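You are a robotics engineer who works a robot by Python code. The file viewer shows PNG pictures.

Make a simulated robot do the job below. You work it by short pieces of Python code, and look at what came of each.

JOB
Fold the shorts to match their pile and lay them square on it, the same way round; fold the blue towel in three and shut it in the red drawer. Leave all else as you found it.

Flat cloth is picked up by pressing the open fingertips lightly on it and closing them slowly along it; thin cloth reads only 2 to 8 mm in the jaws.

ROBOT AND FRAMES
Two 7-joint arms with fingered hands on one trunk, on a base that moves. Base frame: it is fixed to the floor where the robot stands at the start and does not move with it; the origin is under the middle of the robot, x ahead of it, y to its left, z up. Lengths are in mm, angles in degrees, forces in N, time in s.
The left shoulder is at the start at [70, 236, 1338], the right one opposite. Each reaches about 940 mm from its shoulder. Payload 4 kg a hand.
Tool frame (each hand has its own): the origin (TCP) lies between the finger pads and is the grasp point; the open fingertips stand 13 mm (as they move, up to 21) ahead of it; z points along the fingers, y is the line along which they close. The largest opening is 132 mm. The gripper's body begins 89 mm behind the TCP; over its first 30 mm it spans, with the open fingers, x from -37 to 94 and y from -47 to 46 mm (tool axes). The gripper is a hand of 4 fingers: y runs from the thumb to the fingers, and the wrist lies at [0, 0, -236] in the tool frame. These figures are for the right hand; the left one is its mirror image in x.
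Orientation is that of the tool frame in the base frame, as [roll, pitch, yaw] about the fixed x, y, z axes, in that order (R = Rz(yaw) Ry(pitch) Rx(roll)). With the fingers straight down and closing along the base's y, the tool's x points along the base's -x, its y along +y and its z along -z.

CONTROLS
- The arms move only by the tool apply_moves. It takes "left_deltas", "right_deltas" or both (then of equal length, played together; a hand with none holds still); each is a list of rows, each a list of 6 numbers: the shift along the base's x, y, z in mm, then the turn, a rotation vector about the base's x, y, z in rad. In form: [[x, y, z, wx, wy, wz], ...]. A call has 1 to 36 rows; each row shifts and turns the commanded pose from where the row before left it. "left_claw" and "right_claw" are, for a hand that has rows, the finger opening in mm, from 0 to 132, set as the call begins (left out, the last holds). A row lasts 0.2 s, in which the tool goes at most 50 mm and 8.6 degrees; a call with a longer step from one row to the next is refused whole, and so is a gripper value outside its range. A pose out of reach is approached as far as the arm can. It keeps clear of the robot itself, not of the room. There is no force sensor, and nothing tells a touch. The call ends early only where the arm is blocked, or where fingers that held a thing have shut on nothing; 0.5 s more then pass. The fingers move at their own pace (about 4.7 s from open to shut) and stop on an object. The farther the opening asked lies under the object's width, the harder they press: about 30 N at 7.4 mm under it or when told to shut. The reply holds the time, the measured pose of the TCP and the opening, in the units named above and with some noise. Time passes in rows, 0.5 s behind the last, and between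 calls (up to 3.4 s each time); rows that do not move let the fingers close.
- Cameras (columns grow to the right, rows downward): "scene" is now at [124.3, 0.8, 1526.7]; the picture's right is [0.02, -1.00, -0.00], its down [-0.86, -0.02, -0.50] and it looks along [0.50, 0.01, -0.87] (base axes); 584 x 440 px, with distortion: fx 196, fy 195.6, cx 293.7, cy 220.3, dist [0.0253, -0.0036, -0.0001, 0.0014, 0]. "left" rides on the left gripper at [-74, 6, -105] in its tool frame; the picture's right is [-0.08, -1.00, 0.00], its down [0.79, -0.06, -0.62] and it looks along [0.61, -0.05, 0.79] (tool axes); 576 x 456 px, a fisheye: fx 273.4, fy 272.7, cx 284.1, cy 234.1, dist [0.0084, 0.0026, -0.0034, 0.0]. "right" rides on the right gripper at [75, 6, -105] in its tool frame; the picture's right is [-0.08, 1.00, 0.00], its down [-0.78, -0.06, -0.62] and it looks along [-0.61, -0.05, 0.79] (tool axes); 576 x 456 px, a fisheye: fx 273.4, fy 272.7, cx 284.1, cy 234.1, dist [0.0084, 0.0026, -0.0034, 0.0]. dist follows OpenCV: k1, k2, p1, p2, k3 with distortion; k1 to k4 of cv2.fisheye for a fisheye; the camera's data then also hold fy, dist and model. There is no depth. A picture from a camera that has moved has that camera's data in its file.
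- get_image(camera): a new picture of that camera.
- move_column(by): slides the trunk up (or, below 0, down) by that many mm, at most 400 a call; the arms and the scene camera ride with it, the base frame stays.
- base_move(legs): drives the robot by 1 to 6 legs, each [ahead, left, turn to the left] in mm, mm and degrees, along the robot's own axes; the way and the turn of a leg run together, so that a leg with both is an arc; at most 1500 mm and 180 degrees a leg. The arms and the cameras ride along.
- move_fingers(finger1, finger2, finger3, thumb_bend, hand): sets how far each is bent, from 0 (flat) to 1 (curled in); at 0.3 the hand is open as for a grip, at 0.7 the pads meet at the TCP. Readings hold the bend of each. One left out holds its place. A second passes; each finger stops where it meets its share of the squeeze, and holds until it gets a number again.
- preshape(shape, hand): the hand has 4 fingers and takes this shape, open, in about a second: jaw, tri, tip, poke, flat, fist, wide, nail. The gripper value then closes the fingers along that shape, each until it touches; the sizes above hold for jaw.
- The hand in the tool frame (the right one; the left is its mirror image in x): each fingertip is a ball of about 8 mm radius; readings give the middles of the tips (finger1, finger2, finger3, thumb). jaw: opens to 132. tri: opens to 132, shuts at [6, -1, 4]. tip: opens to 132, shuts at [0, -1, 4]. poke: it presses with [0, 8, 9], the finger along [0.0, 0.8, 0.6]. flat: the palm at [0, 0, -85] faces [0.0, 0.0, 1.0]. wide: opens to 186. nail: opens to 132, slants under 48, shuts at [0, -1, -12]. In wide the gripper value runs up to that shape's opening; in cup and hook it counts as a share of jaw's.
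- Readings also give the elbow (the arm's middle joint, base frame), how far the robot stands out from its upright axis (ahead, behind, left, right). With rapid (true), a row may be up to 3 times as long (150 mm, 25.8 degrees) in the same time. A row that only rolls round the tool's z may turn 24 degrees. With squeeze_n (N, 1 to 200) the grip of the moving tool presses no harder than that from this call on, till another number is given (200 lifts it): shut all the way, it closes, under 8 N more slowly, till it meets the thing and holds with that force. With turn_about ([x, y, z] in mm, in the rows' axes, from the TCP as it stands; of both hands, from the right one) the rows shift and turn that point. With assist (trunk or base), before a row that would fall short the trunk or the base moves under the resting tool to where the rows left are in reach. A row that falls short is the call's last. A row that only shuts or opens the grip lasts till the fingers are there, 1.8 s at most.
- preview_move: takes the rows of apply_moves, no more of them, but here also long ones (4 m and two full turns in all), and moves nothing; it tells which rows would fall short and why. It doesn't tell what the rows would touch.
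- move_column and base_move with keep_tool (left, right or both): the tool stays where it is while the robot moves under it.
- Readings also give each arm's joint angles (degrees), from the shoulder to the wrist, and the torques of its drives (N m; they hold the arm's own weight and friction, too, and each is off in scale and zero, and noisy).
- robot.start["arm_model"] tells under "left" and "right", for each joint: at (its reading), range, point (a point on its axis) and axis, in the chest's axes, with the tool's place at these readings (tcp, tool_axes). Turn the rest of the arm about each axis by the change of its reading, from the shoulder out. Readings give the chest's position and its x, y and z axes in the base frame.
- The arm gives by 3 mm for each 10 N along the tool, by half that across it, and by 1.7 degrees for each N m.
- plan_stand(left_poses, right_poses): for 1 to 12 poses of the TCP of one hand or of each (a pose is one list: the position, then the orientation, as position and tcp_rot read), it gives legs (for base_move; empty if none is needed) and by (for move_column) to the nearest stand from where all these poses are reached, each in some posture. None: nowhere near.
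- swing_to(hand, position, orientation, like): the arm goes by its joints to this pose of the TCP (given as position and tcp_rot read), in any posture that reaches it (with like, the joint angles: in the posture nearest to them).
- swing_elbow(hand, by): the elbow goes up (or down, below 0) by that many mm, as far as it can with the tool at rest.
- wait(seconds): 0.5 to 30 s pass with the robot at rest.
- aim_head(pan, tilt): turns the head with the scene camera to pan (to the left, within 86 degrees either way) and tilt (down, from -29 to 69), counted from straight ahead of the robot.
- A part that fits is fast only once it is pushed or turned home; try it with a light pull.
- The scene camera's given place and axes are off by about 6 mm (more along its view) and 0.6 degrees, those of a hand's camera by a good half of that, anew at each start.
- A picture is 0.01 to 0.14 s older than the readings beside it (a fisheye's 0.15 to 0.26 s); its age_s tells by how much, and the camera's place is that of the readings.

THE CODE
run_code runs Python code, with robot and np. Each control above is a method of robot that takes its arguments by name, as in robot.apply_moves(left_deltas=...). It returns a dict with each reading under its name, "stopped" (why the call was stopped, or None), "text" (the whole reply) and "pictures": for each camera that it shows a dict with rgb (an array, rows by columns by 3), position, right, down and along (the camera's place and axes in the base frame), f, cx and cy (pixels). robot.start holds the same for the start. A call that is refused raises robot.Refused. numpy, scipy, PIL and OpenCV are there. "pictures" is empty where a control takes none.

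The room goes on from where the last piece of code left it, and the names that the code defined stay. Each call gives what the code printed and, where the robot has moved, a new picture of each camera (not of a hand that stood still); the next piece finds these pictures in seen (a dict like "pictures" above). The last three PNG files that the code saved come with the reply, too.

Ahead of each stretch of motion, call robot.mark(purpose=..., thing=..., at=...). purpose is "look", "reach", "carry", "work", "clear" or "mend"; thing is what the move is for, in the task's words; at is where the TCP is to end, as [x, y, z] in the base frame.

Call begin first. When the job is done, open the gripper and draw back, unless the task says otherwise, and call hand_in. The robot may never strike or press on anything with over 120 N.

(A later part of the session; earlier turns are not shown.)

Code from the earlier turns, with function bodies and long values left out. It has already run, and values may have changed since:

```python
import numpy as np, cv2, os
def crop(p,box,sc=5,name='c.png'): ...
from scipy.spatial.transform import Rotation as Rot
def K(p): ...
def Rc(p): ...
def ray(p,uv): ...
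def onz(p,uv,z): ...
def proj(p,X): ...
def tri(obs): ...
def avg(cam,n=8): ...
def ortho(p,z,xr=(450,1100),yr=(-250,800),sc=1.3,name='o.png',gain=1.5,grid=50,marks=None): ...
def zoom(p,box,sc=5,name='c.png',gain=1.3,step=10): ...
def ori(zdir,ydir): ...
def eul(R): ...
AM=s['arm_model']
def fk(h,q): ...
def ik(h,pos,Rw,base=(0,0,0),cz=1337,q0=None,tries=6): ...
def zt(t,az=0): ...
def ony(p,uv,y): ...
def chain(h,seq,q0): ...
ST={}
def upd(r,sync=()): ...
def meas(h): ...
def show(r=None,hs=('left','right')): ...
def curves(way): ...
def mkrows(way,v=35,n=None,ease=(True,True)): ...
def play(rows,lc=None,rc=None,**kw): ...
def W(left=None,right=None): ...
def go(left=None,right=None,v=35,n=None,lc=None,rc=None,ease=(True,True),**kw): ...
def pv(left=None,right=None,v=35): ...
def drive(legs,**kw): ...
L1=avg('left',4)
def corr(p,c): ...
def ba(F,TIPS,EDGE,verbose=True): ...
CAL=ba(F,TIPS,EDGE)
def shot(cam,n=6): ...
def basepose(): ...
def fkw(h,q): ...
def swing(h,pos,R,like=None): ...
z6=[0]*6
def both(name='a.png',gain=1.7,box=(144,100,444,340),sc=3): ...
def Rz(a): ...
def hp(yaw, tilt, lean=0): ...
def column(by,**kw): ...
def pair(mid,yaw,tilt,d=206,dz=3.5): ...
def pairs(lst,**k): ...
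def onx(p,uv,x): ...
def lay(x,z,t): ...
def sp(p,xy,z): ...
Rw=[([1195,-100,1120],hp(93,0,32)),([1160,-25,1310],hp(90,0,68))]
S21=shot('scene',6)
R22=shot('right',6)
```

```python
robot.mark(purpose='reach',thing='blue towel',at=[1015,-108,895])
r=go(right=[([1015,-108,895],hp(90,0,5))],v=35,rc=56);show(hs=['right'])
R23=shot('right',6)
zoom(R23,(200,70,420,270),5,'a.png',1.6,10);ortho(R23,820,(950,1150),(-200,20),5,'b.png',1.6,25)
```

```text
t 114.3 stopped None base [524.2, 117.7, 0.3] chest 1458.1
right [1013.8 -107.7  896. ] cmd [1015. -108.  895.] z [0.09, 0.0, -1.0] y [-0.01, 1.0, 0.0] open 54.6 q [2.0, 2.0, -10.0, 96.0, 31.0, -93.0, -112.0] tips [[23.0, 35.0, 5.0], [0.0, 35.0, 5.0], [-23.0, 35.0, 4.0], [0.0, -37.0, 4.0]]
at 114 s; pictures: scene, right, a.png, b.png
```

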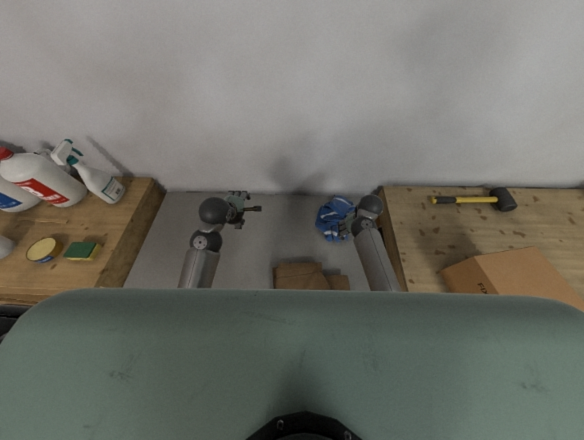

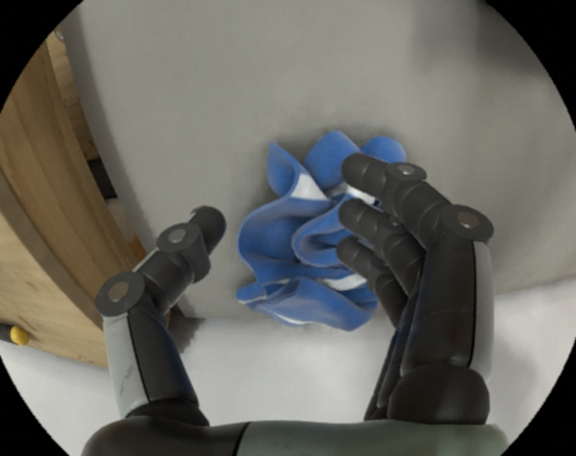

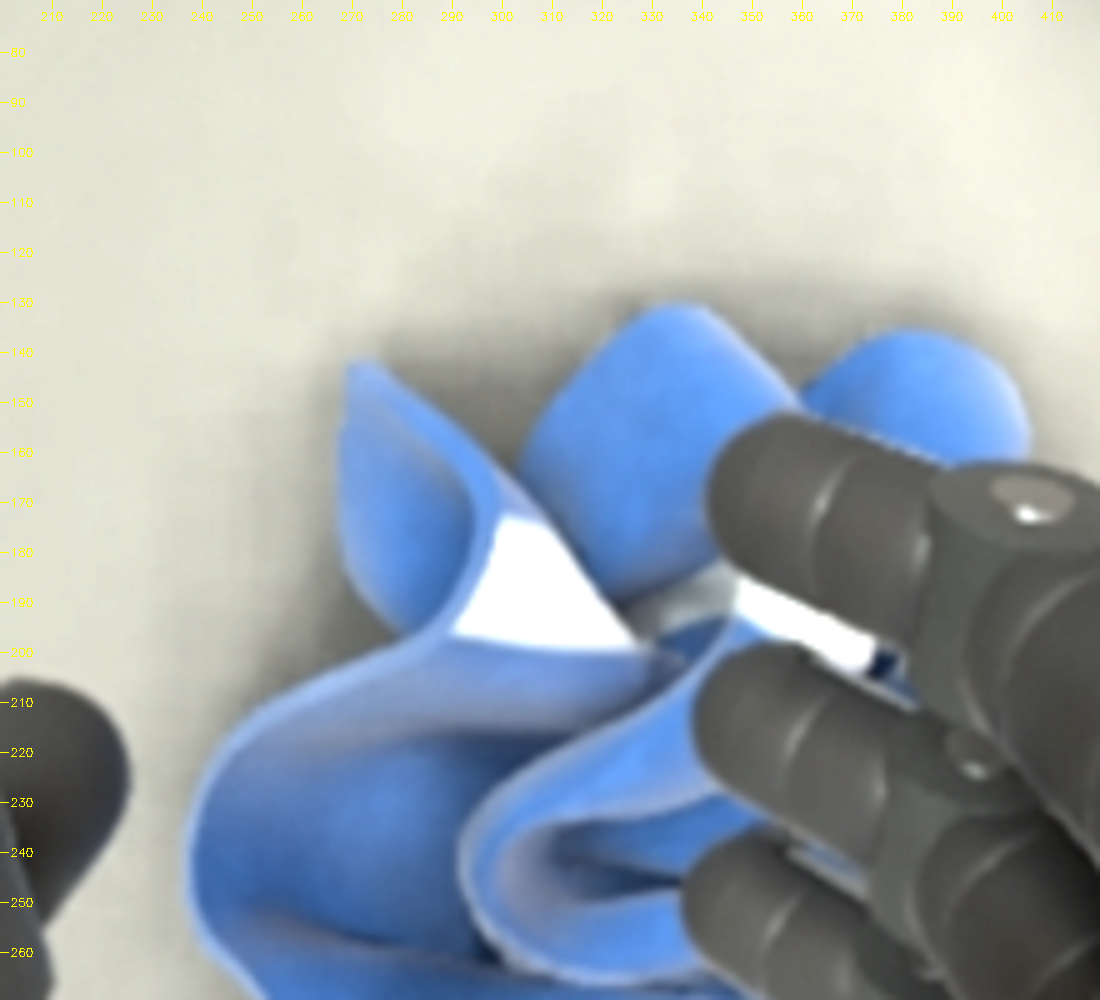

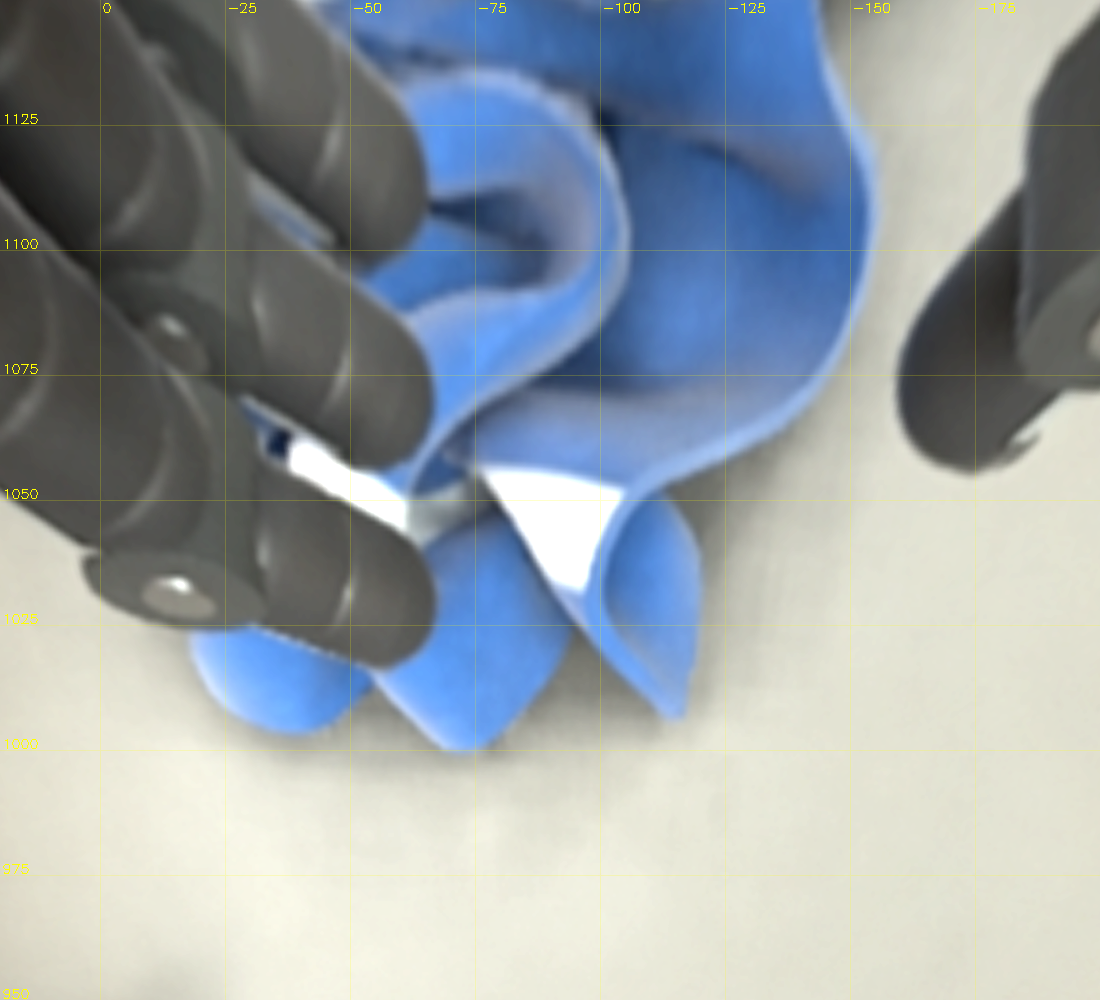

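```python
for k,v in {'stripe top':[(R22,(259,10)),(R23,(290,196.5))],'stripe in':[(R22,(300,27)),(R23,(326,199))],'b1 stripe':[(R22,(318,9.5)),(R23,(346.5,193.5))],'ridge':[(R22,(266,70)),(R23,(291,240))],'low lip':[(R22,(245,23)),(R23,(272,189))],
 'C3':[(S21,(346.5,240.5)),(R23,(271.5,142))],'b1tip':[(S21,(338,242.3)),(R23,(336,130))],'stripe near':[(S21,(344,236.5)),(R23,(299,173))],'stripe top S':[(S21,(346,232.5)),(R23,(290,196.5))]}.items(): print(k,*tri(v))
for z in (805,815,825,835): print(z,onz(R23,[(271.5,142),(299,173),(302,163)],z).tolist())
```

```text
stripe top [1032.5 -104.9  848.5] [array([ 0.6, -0.1]), array([-0.6,  0.1])]
stripe in [1051.   -77.4  827. ] [array([-0.9,  0.2]), array([ 0.9, -0.1])]
b1 stripe [1034.8  -65.9  844. ] [array([-1.7,  0.3]), array([ 1.8, -0.3])]
ridge [1084.9 -105.6  833.9] [array([-0.1,  0. ]), array([ 0.1, -0. ])]
low lip [1045.1 -118.6  819.3] [array([ 1. , -0.2]), array([-1.1,  0.2])]
C3 [1022.8 -116.3  794.8] [array([0.1, 1.1]), array([1. , 6.4])]
b1tip [1004.4  -70.6  817.4] [array([0.1, 0.8]), array([0.7, 5.2])]
stripe near [1032.7  -98.2  823.7] [array([-0.2,  0.5]), array([-0.9,  3.5])]
stripe top S [1050.2 -106.7  828.8] [array([-0.5,  0.7]), array([-2.5,  4.7])]
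805 [[1012.8341487885743, -115.96111577854407, 805.0], [1040.5756597802567, -96.72250898922277, 805.0], [1031.7906605220676, -94.18839483596352, 805.0]]
815 [[1008.5536539709367, -115.316558385779, 815.0], [1034.806920587733, -97.11004203823056, 815.0], [1026.493208770711, -94.71187509905917, 815.0]]
825 [[1004.2731591532988, -114.67200099301392, 825.0], [1029.038181395209, -97.49757508723835, 825.0], [1021.1957570193541, -95.23535536215482, 825.0]]
835 [[999.9926643356612, -114.02744360024886, 835.0], [1023.2694422026852, -97.88510813624613, 835.0], [1015.8983052679973, -95.75883562525047, 835.0]]
at 114 s; pictures: none, as the robot has not moved
```

```python
robot.mark(purpose='reach',thing='blue towel',at=[1023,-108,834])
r=go(right=[([1022,-109,834],hp(99,0,6))],v=18,rc=40);show(hs=['right'])
zoom(shot('right',4),(180,110,420,310),5,'a.png',1.7,10)
```

```text
t 116.3 stopped None base [524.2, 117.7, 0.3] chest 1458.1
right [1022.1 -109.   835.5] cmd [1022. -109.  834.] z [0.11, 0.01, -0.99] y [-0.16, 0.99, -0.01] open 40.6 q [2.0, -4.0, -1.0, 86.0, 22.0, -82.0, -120.0] tips [[22.0, 28.0, 6.0], [1.0, 28.0, 5.0], [-22.0, 28.0, 5.0], [1.0, -30.0, 2.0]]
at 116 s; pictures: scene, right, a.png
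```

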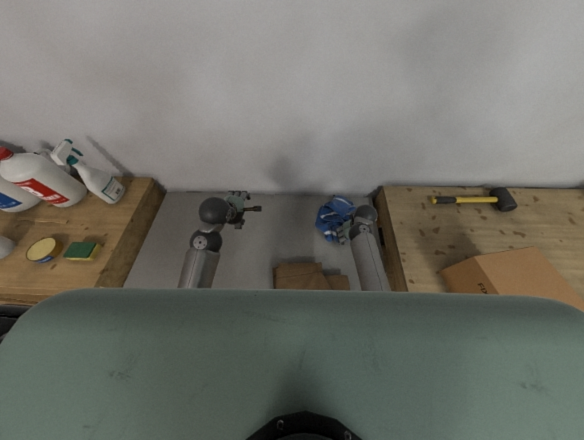

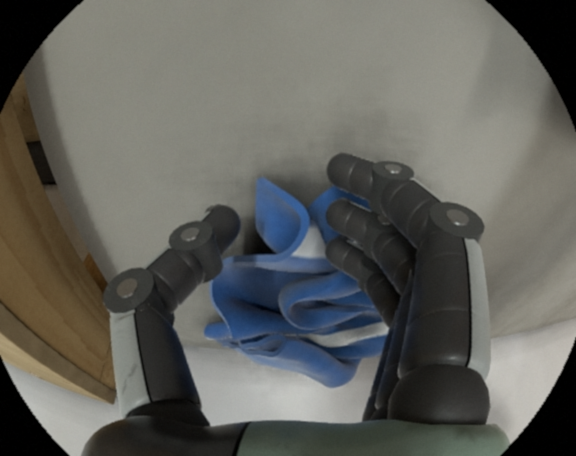

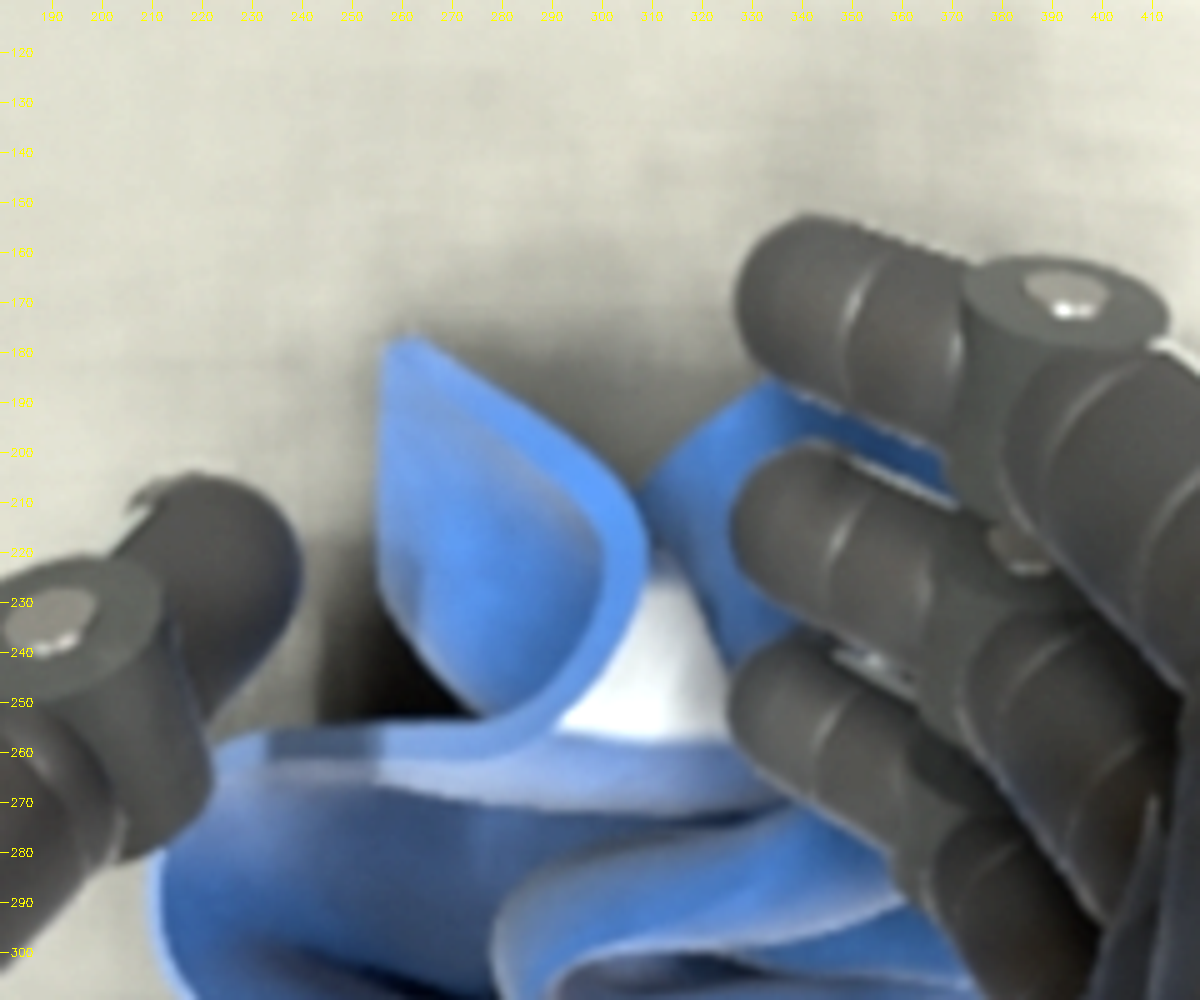

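```python
R24=shot('right',4)
for k,v in {'C3':[(R23,(271.5,142)),(R24,(260,177))],'stripe near':[(R23,(299,173)),(R24,(308,224))],'stripe top':[(R23,(290,196.5)),(R24,(290,255))],'low lip':[(R23,(268,180)),(R24,(256,225))]}.items(): print(k,*tri(v))
def tips(h):
    p,R=meas(h);return p+R.apply(ST[h+'_fingertips'])
print(tips('right'))
```

```text
C3 [1006.2 -118.3  821.8] [array([-5.1,  1.2]), array([ 7.5, -0.7])]
stripe near [1024.8  -97.6  832.1] [array([ 0.2, -0.2]), array([-0.3,  0.2])]
stripe top [1037.8 -104.7  840.8] [array([-0.2,  0.1]), array([ 0.2, -0.1])]
low lip [1034.1 -121.1  824.4] [array([-2. ,  0.6]), array([ 2.8, -0.5])]
[[ 996.6  -85.3  827.1]
 [1017.4  -81.3  830.6]
 [1040.3  -78.   832.8]
 [1026.2 -138.6  833.4]]
at 116 s; pictures: none, as the robot has not moved
```

```python
r=go(right=[([1025,-109,821],None)],n=2)
r=play({'right':[z6]*2},rc=0,squeeze_n=30);show(hs=['right'])
zoom(shot('right',4),(180,110,420,310),5,'a.png',1.7,10)
```

```text
t 120.4 stopped None base [524.2, 117.7, 0.3] chest 1457.8
right [1025.1 -109.5  823. ] cmd [1025. -109.  821.] z [0.11, 0.01, -0.99] y [-0.16, 0.99, -0.0] open 0.0 q [4.0, -5.0, 0.0, 83.0, 25.0, -79.0, -124.0] tips [[23.0, -10.0, -2.0], [-0.0, 14.0, 8.0], [-23.0, -14.0, -2.0], [0.0, -0.0, -0.0]]
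at 120 s; pictures: scene, right, a.png
```

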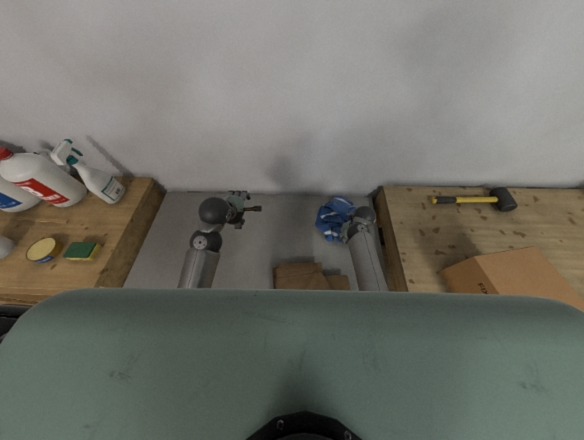

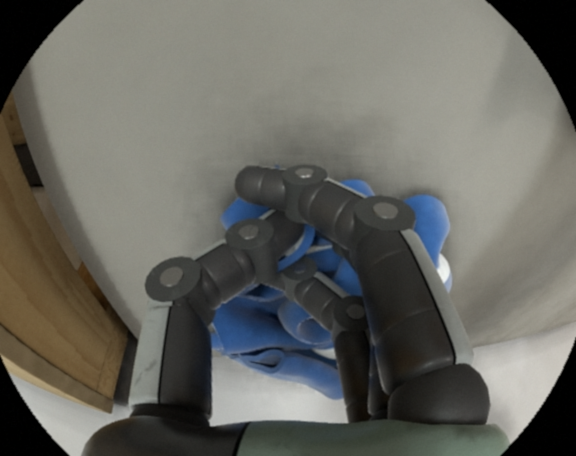

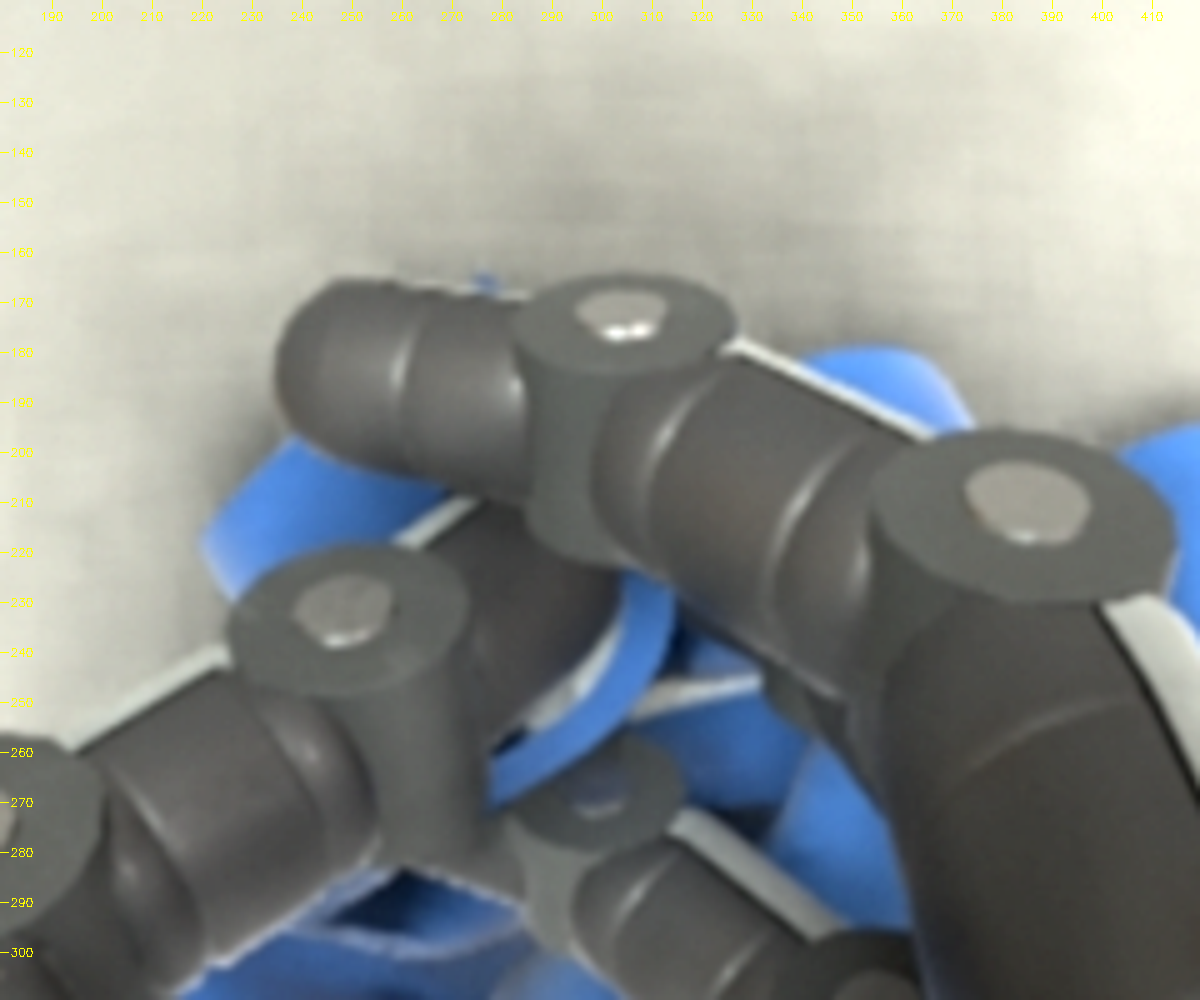

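```python
robot.mark(purpose='carry',thing='blue towel',at=[1150,-30,1260])
r=go(right=[([1040,-100,900],hp(97,0,8)),([1100,-65,1070],hp(92,0,26))],v=28);show(hs=['right'])
zoom(shot('right',4),(140,0,480,310),3,'a.png',1.7,10)
S25=shot('scene',6);zoom(S25,(280,150,400,250),9,'b.png',1.7)
```

```text
t 123.2 stopped None base [524.2, 117.8, 0.3] chest 1457.2
right [1099.9  -65.1 1072.2] cmd [1100.  -65. 1070.] z [0.44, 0.02, -0.9] y [-0.04, 1.0, -0.0] open 0.0 q [12.0, 10.0, -22.0, 113.0, 35.0, -98.0, -103.0] tips [[23.0, -10.0, -2.0], [0.0, 15.0, 8.0], [-23.0, -14.0, -2.0], [0.0, 2.0, -1.0]]
at 125 s; pictures: scene, right, a.png, b.png
```

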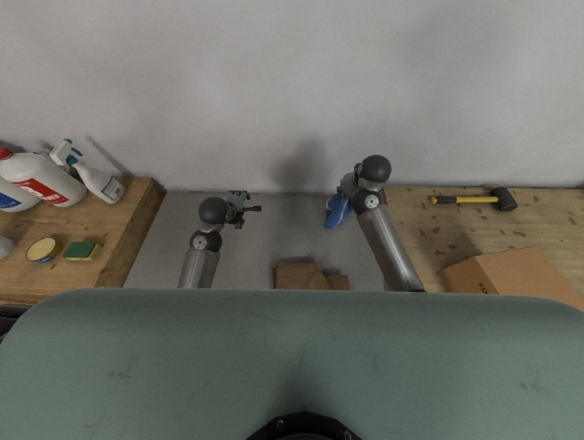

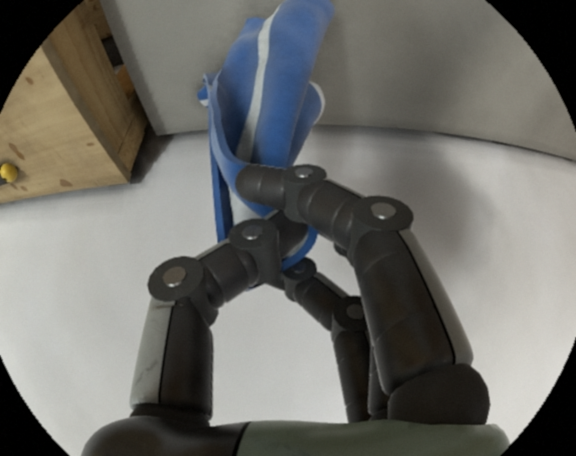

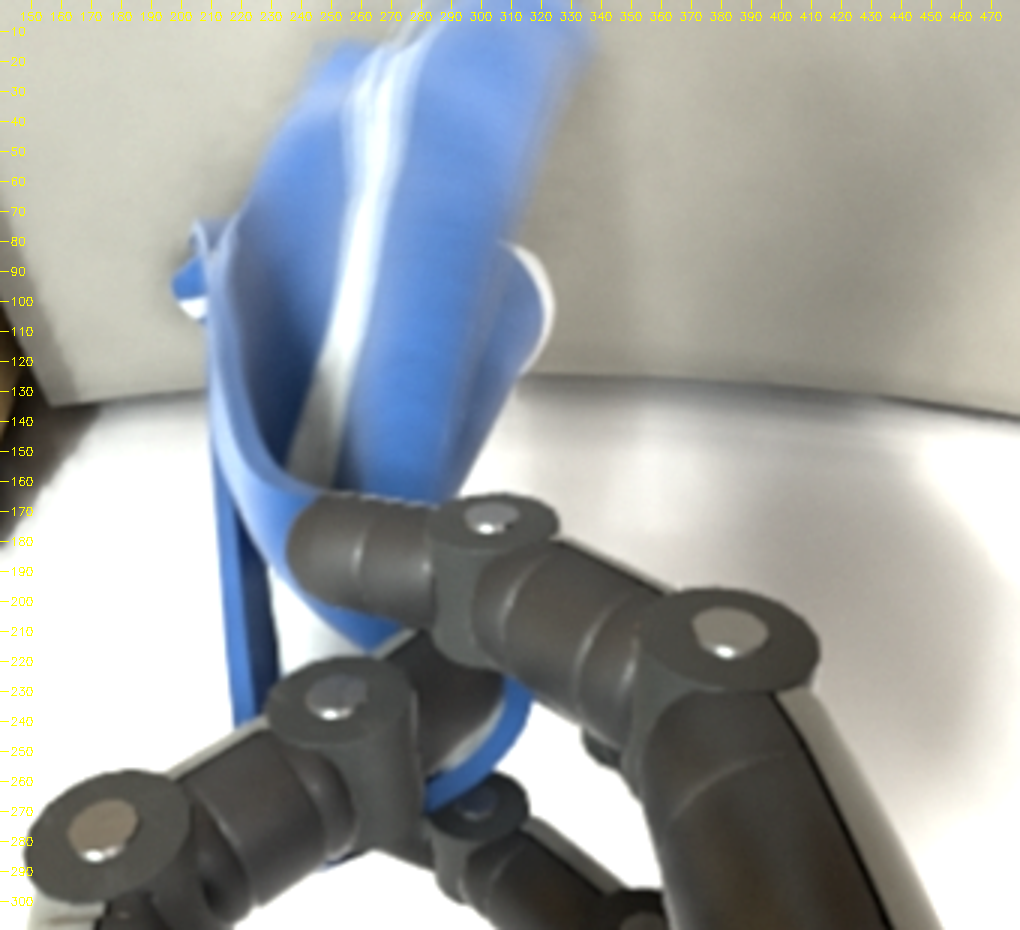

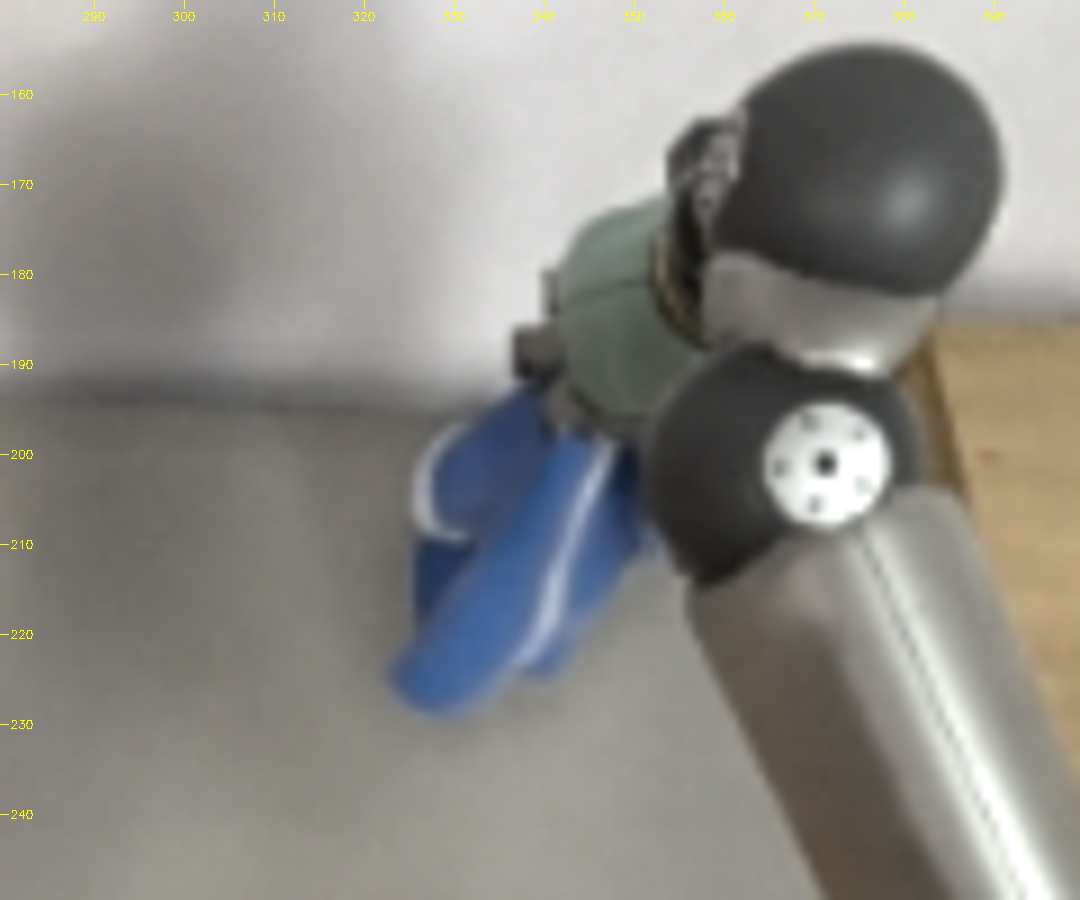

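```python
Rw=[([1125,-45,1190],hp(55,25,25)),([1150,-20,1320],hp(8,60,0))]
pv(right=Rw,v=28)
r=go(right=Rw,v=28);show(hs=['right'])
S26=shot('scene',6);zoom(S26,(260,110,400,240),8,'a.png',1.7)
```

```text
21 rows: every row is in reach
right fingertips at the last pose, as now bent (base frame): [[1140.0, 2.0, 1314.0], [1164.0, -18.0, 1331.0], [1145.0, -44.0, 1312.0], [1150.0, -20.0, 1324.0]]
t 129.8 stopped None base [524.2, 117.7, 0.3] chest 1458.0
right [1151.   -20.9 1322.2] cmd [1150.  -20. 1320.] z [0.86, 0.11, -0.5] y [0.49, 0.07, 0.87] open 0.0 q [34.0, 20.0, -38.0, 128.0, 58.0, -93.0, -19.0] tips [[23.0, -11.0, -2.0], [0.0, 15.0, 8.0], [-24.0, -14.0, -1.0], [0.0, 4.0, -2.0]]
at 131 s; pictures: scene, right, a.png
```

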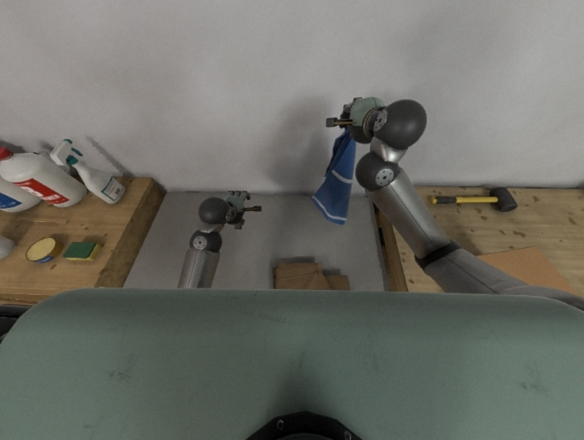

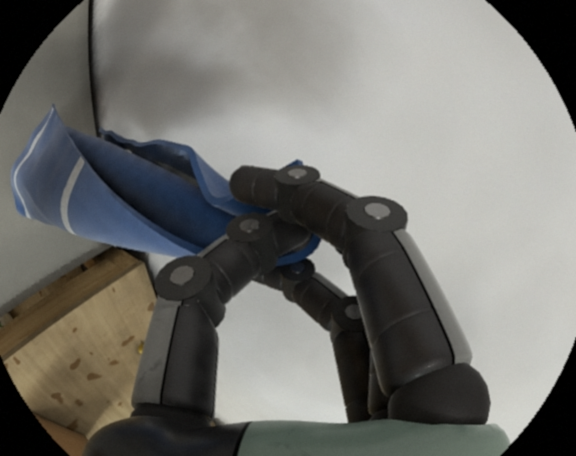

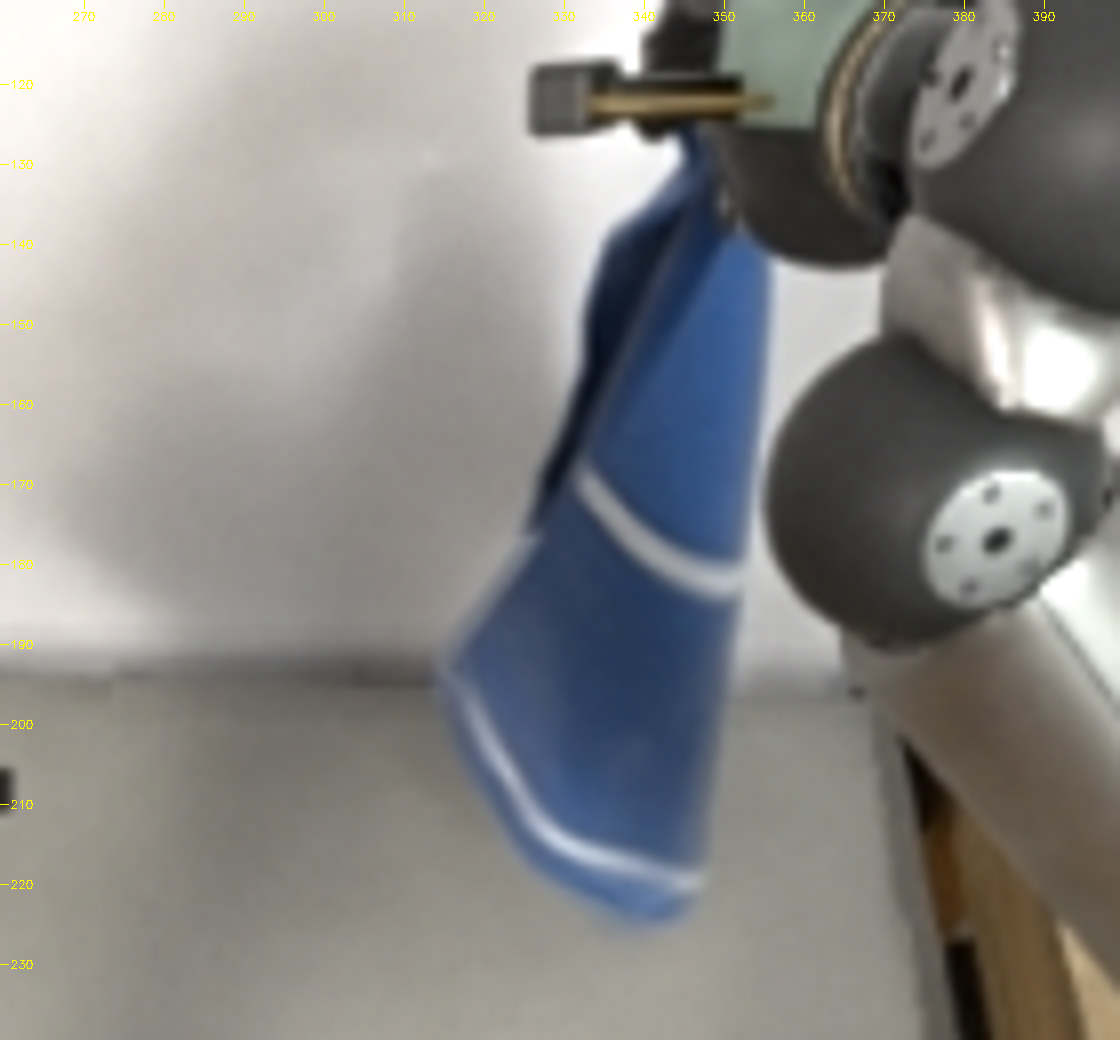

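```python
r=drive([[-132,385,0]]);show()
S27=shot('scene',8);R27=shot('right',6)
zoom(S27,(290,110,380,240),9,'a.png',2.0);zoom(R27,(0,80,330,290),4,'b.png',2.0,20)
```

```text
t 137.3 stopped None base [390.2, 505.9, 0.3] chest 1457.9
left [ 903.6  721.2 1041. ] cmd [ 903.6  721.2 1041. ] z [0.57, -0.0, -0.82] y [0.82, -0.0, 0.57] open 69.0 q [-10.0, 7.0, -6.0, 126.0, -4.0, -80.0, 14.0] tips [[-23.0, 42.0, 5.0], [0.0, 44.0, 5.0], [24.0, 43.0, 5.0], [-0.0, -44.0, 4.0]]
right [1016.   371.1 1322. ] cmd [1016.   371.1 1322. ] z [0.86, 0.12, -0.5] y [0.49, 0.07, 0.87] open 0.0 q [34.0, 20.0, -38.0, 128.0, 58.0, -93.0, -19.0] tips [[23.0, -14.0, -2.0], [-0.0, 16.0, 10.0], [-24.0, -14.0, -1.0], [-0.0, 4.0, 0.0]]
at 139 s; pictures: scene, right, left, a.png, b.png
```

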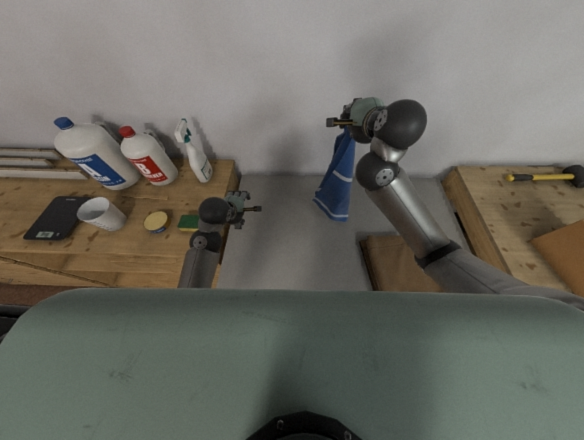

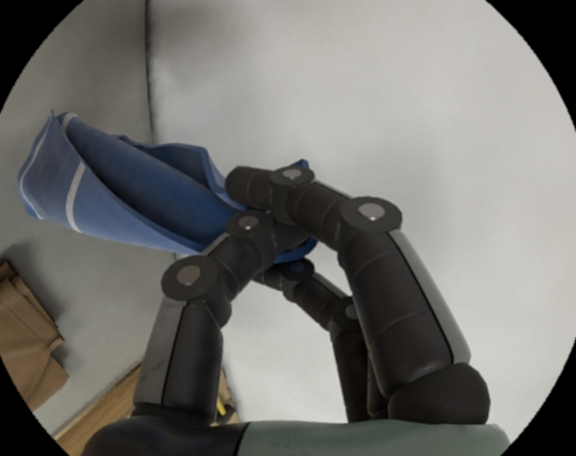

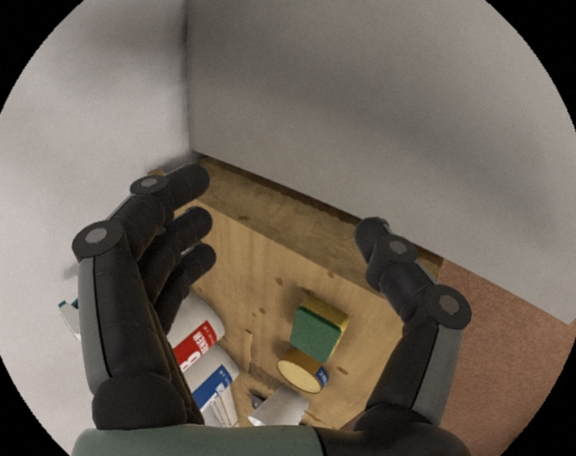

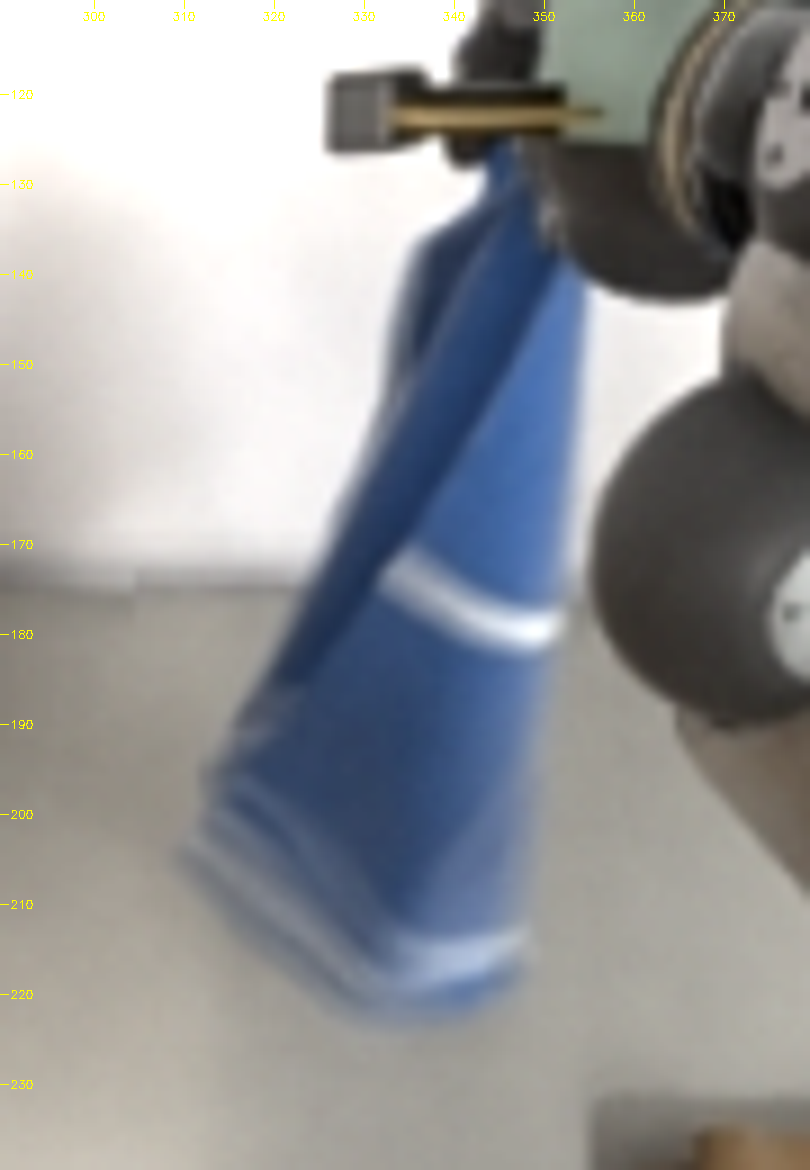

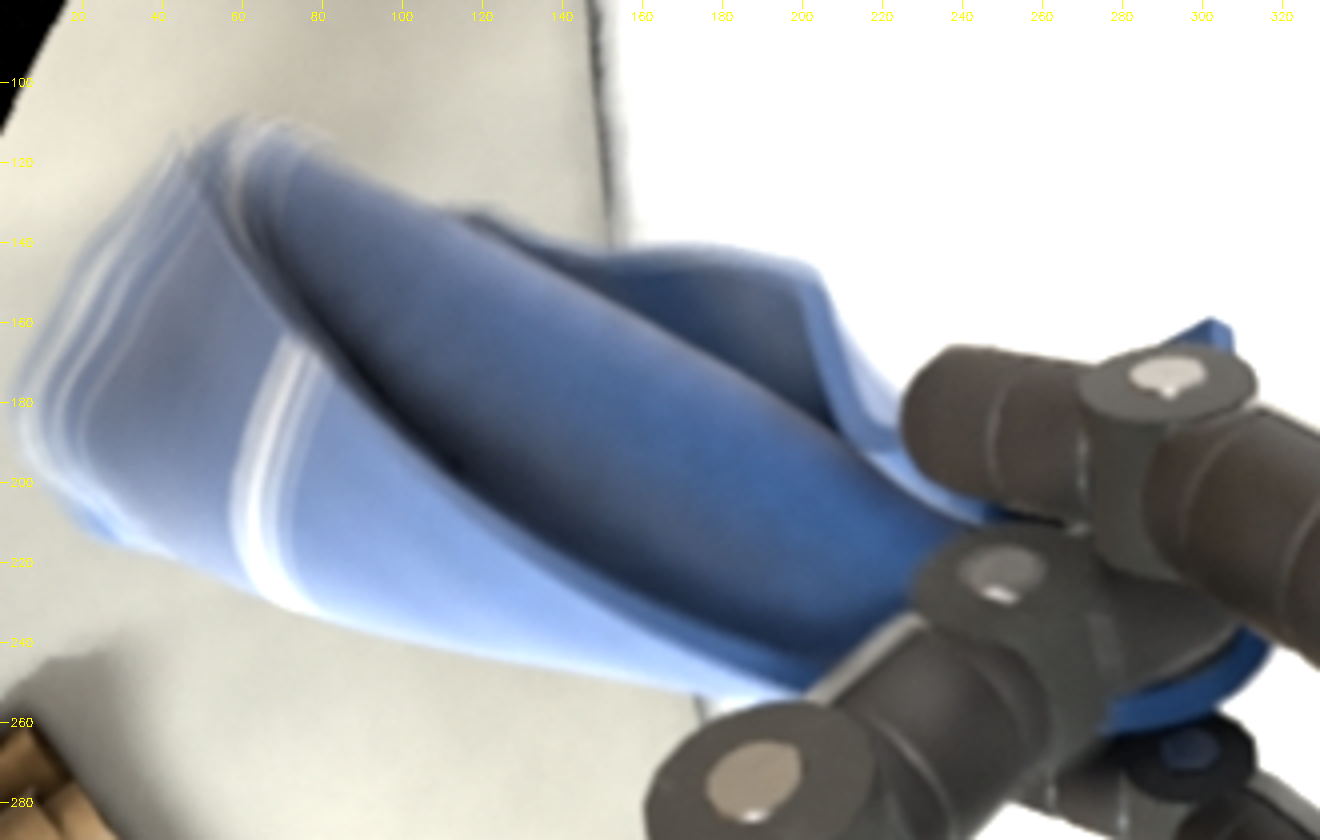

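```python
B=basepose()
for yaw,ln in [(30,70),(15,70),(0,65),(30,50)]:
    print(yaw,ln,hp(yaw,0,ln).as_matrix()[:,2].round(2).tolist())
    chain('left',[([950,670,1050],hp(yaw/2,17,ln/2),B,1458),([990,560,1070],hp(yaw,0,ln),B,1458),([1060,410,1070],hp(yaw,0,ln),B,1458)],ST['left_joint angles'])
```

```text
30 70 [0.47, -0.81, -0.34]
left [950, 670, 1050] 0.0 [  15.  -20.   14.  106.   52. -105.  -53.] [ 575.  631. 1148.]
left [990, 560, 1070] 112.0 [  22.  -20.    6.   99.   81. -112.  -47.] [ 615.  627. 1167.]
left [1060, 410, 1070] 180.3 [  28.  -20.   -9.   94.   81. -112.  -33.] [ 642.  620. 1187.]
15 70 [0.24, -0.91, -0.34]
left [950, 670, 1050] 0.0 [  17.  -20.   18.  104.   44. -109.  -54.] [ 587.  633. 1152.]
left [990, 560, 1070] 43.5 [  49.  -20.   51.   50.   81. -112.  -93.] [ 726.  648. 1252.]
left [1060, 410, 1070] 0.0 [  80.  -20.  138.   43.   72.  -37. -117.] [ 786.  645. 1378.]
0 65 [0.0, -0.91, -0.42]
left [950, 670, 1050] 0.0 [  18.  -20.   20.  102.   33. -111.  -51.] [ 594.  634. 1155.]
left [990, 560, 1070] 38.8 [  48.  -20.   47.   51.   50. -112.  -67.] [ 726.  646. 1253.]
left [1060, 410, 1070] 0.0 [ 68. -20.  80.  18.  57. -73. -74.] [ 777.  654. 1339.]
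30 50 [0.38, -0.66, -0.64]
left [950, 670, 1050] 0.0 [ 10. -20.  11. 111.  18. -99. -18.] [ 548.  630. 1140.]
left [990, 560, 1070] 23.2 [  24.  -20.    7.   93.   81. -112.  -49.] [ 625.  628. 1173.]
left [1060, 410, 1070] 119.2 [  32.  -20.  -14.   84.   81. -108.  -27.] [ 661.  617. 1202.]
at 139 s; pictures: none, as the robot has not moved
```

```python
def ikall(h,pos,R,base,cz,n=10):
    rg=np.array(AM[h]['range']);rs=np.random.RandomState(1);out=[]
    for k in range(n):
        q0=rg[:,0]+(rg[:,1]-rg[:,0])*(0.15+.7*rs.rand(7))
        e,q,el=ik(h,pos,R,base,cz,q0=q0,tries=1)
        if e<1: out.append((q,el))
    return out
for yaw,ln in [(20,70),(45,70),(60,70),(75,70)]:
    print(yaw,ln)
    for q,el in ikall('left',[1040,430,1070],hp(yaw,0,ln),B,1458,8)[:4]: print('  ',q,el)
```

```text
20 70
   [ 29.  -1.  -4.  63. -67. -20.  93.] [ 658.  732. 1171.]
   [ 35.  15. -35.  69. -49.   1. 112.] [ 678.  813. 1194.]
   [ 36.  16. -39.  69. -47.   2. 115.] [ 681.  821. 1199.]
   [ 49.  26. -70.  74. -24.  13. 136.] [ 714.  869. 1255.]
45 70
   [ 19.  13. -37.  89. -20. -21. 115.] [ 600.  803. 1144.]
   [ 16.   8. -28.  89. -25. -24. 108.] [ 582.  774. 1133.]
   [ 32.  23. -58.  90.  -8. -18. 131.] [ 648.  857. 1187.]
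   [  8. -20.   4.  87. -41. -37.  77.] [ 541.  626. 1139.]
60 70
   [  86.    8. -143.   91.   27.  -50. -162.] [ 805.  775. 1412.]
   [ 16.  10. -45.  92.   5. -30. 109.] [ 581.  782. 1133.]
   [  8.  -2. -29.  93.  -2. -30.  93.] [ 536.  718. 1119.]
   [  1. -20. -10.  92. -12. -32.  71.] [ 498.  619. 1134.]
75 70
   [  89.   -1. -139.   91.   -6.  -67. -128.] [ 808.  717. 1427.]
   [ 24.   8. -64.  88.  37. -39. 110.] [ 616.  765. 1147.]
   [  8.  -6. -40.  89.  27. -29.  86.] [ 536.  688. 1122.]
   [  8.  -7. -39.  90.  26. -29.  85.] [ 532.  683. 1122.]
at 139 s; pictures: none, as the robot has not moved
```

```python
r=upd(robot.wait(seconds=2.5))
S28=shot('scene',4);R28=shot('right',3)
zoom(S28,(290,110,380,240),9,'a.png',2.0);zoom(R28,(0,80,330,290),4,'b.png',2.0,20)
```

```text
at 146 s; pictures: scene, a.png, b.png
```

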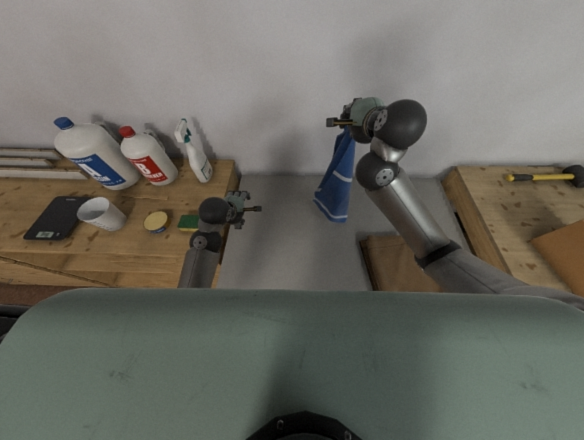

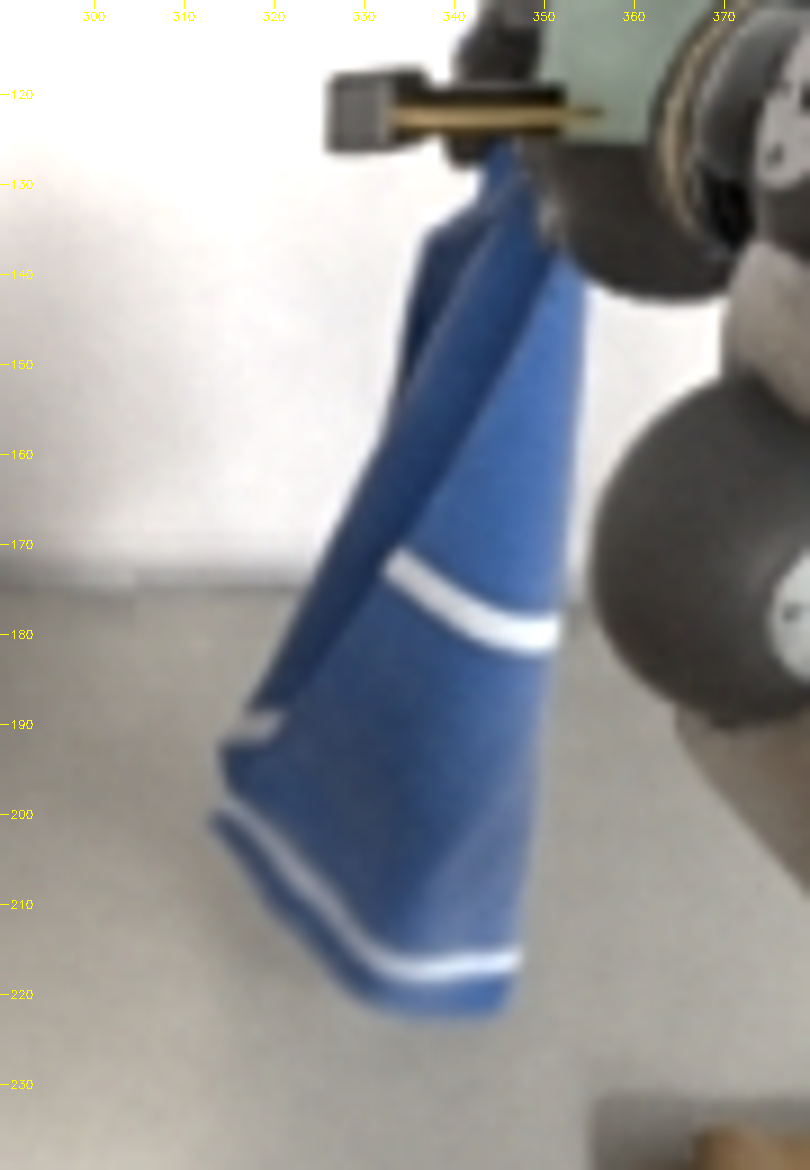

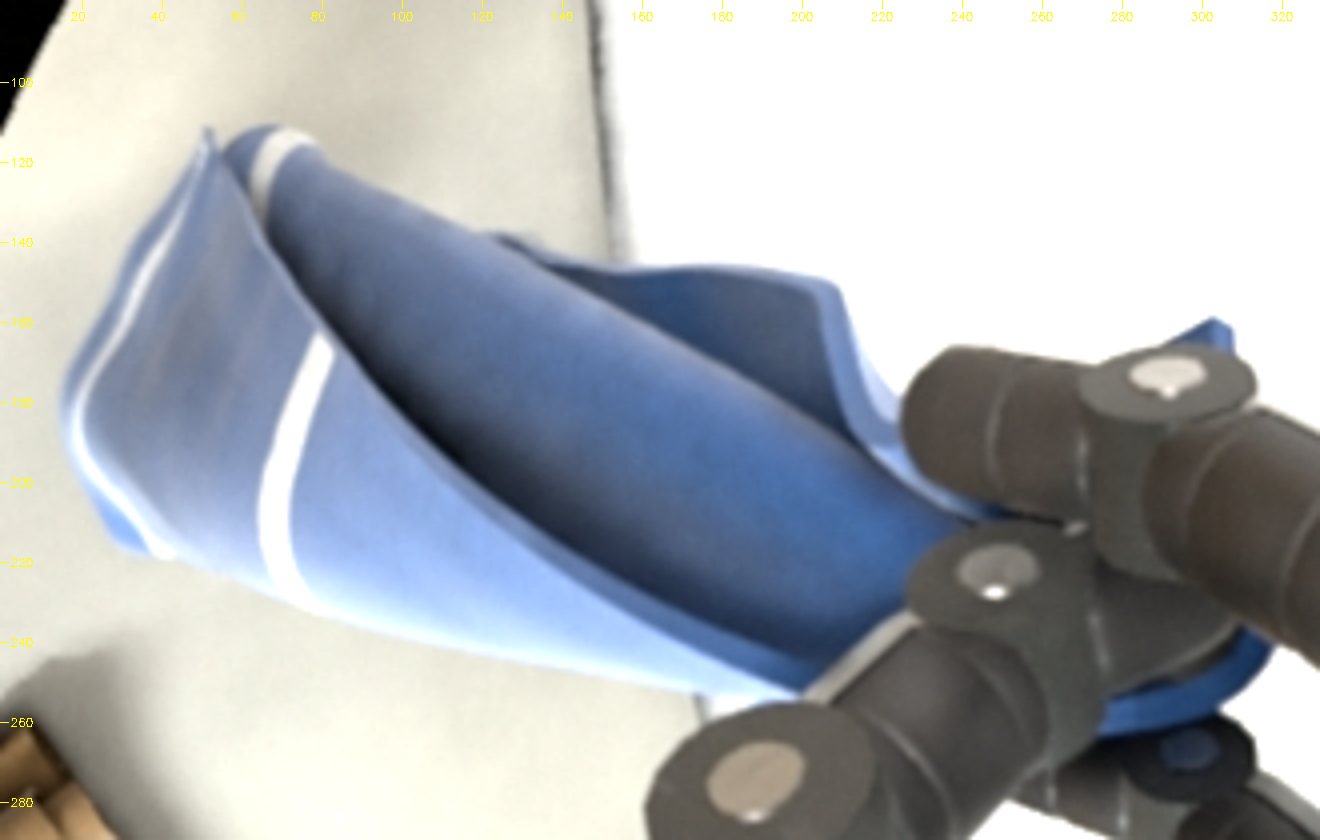

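```python
print(tri([(S28,(333,171)),(R28,(79.5,163))]),tri([(S28,(312.5,201)),(R28,(51.5,111))]),tri([(S28,(316,190)),(R28,(73,112))]))
def jpath(h,q1,n=4):
    qa=np.array(ST[h+'_joint angles']);p0,R0_,_=fkw(h,qa);pm,Rm=meas(h);out=[]
    for t in np.linspace(0,1,n+1)[1:]:
        p,R,pts=fkw(h,qa+(q1-qa)*t);out.append((p,Rot.from_matrix(R)))
    return out
tgt=([1010,550,1085],hp(32,0,68))
e,q1,el=ik('left',*tgt,B,1458,q0=[19,13,-37,89,-30,-15,112],tries=1);print(e,q1,el)
Lw=jpath('left',q1);Lw[-1]=tgt
for p,R in Lw: print(np.round(p),R.as_matrix()[:,2].round(2).tolist())
pv(left=Lw)
```

```text
(array([ 987.3,  392.1, 1158.9]), [array([-0.3,  0. ]), array([0.2, 1.2])]) (array([1029.9,  442.9,  922.7]), [array([-0.2, -0. ]), array([-0. ,  0.6])]) (array([1046. ,  431.9,  982.4]), [array([-0.2, -0.1]), array([-0.1,  0.7])])
0.0 [ 21.  30. -27.  93. -44.  -6. 124.] [ 595.  903. 1179.]
[ 981.  670. 1068.] [0.75, -0.14, -0.64]
[1022.  611. 1086.] [0.79, -0.36, -0.5]
[1029.  567. 1089.] [0.69, -0.6, -0.41]
[1010  550 1085] [0.49, -0.79, -0.37]
16 rows: every row is in reach
left fingertips at the last pose, as now bent (base frame): [[1052.0, 560.0, 1105.0], [1049.0, 568.0, 1083.0], [1044.0, 575.0, 1062.0], [974.0, 523.0, 1084.0]]
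at 150 s; pictures: scene
```

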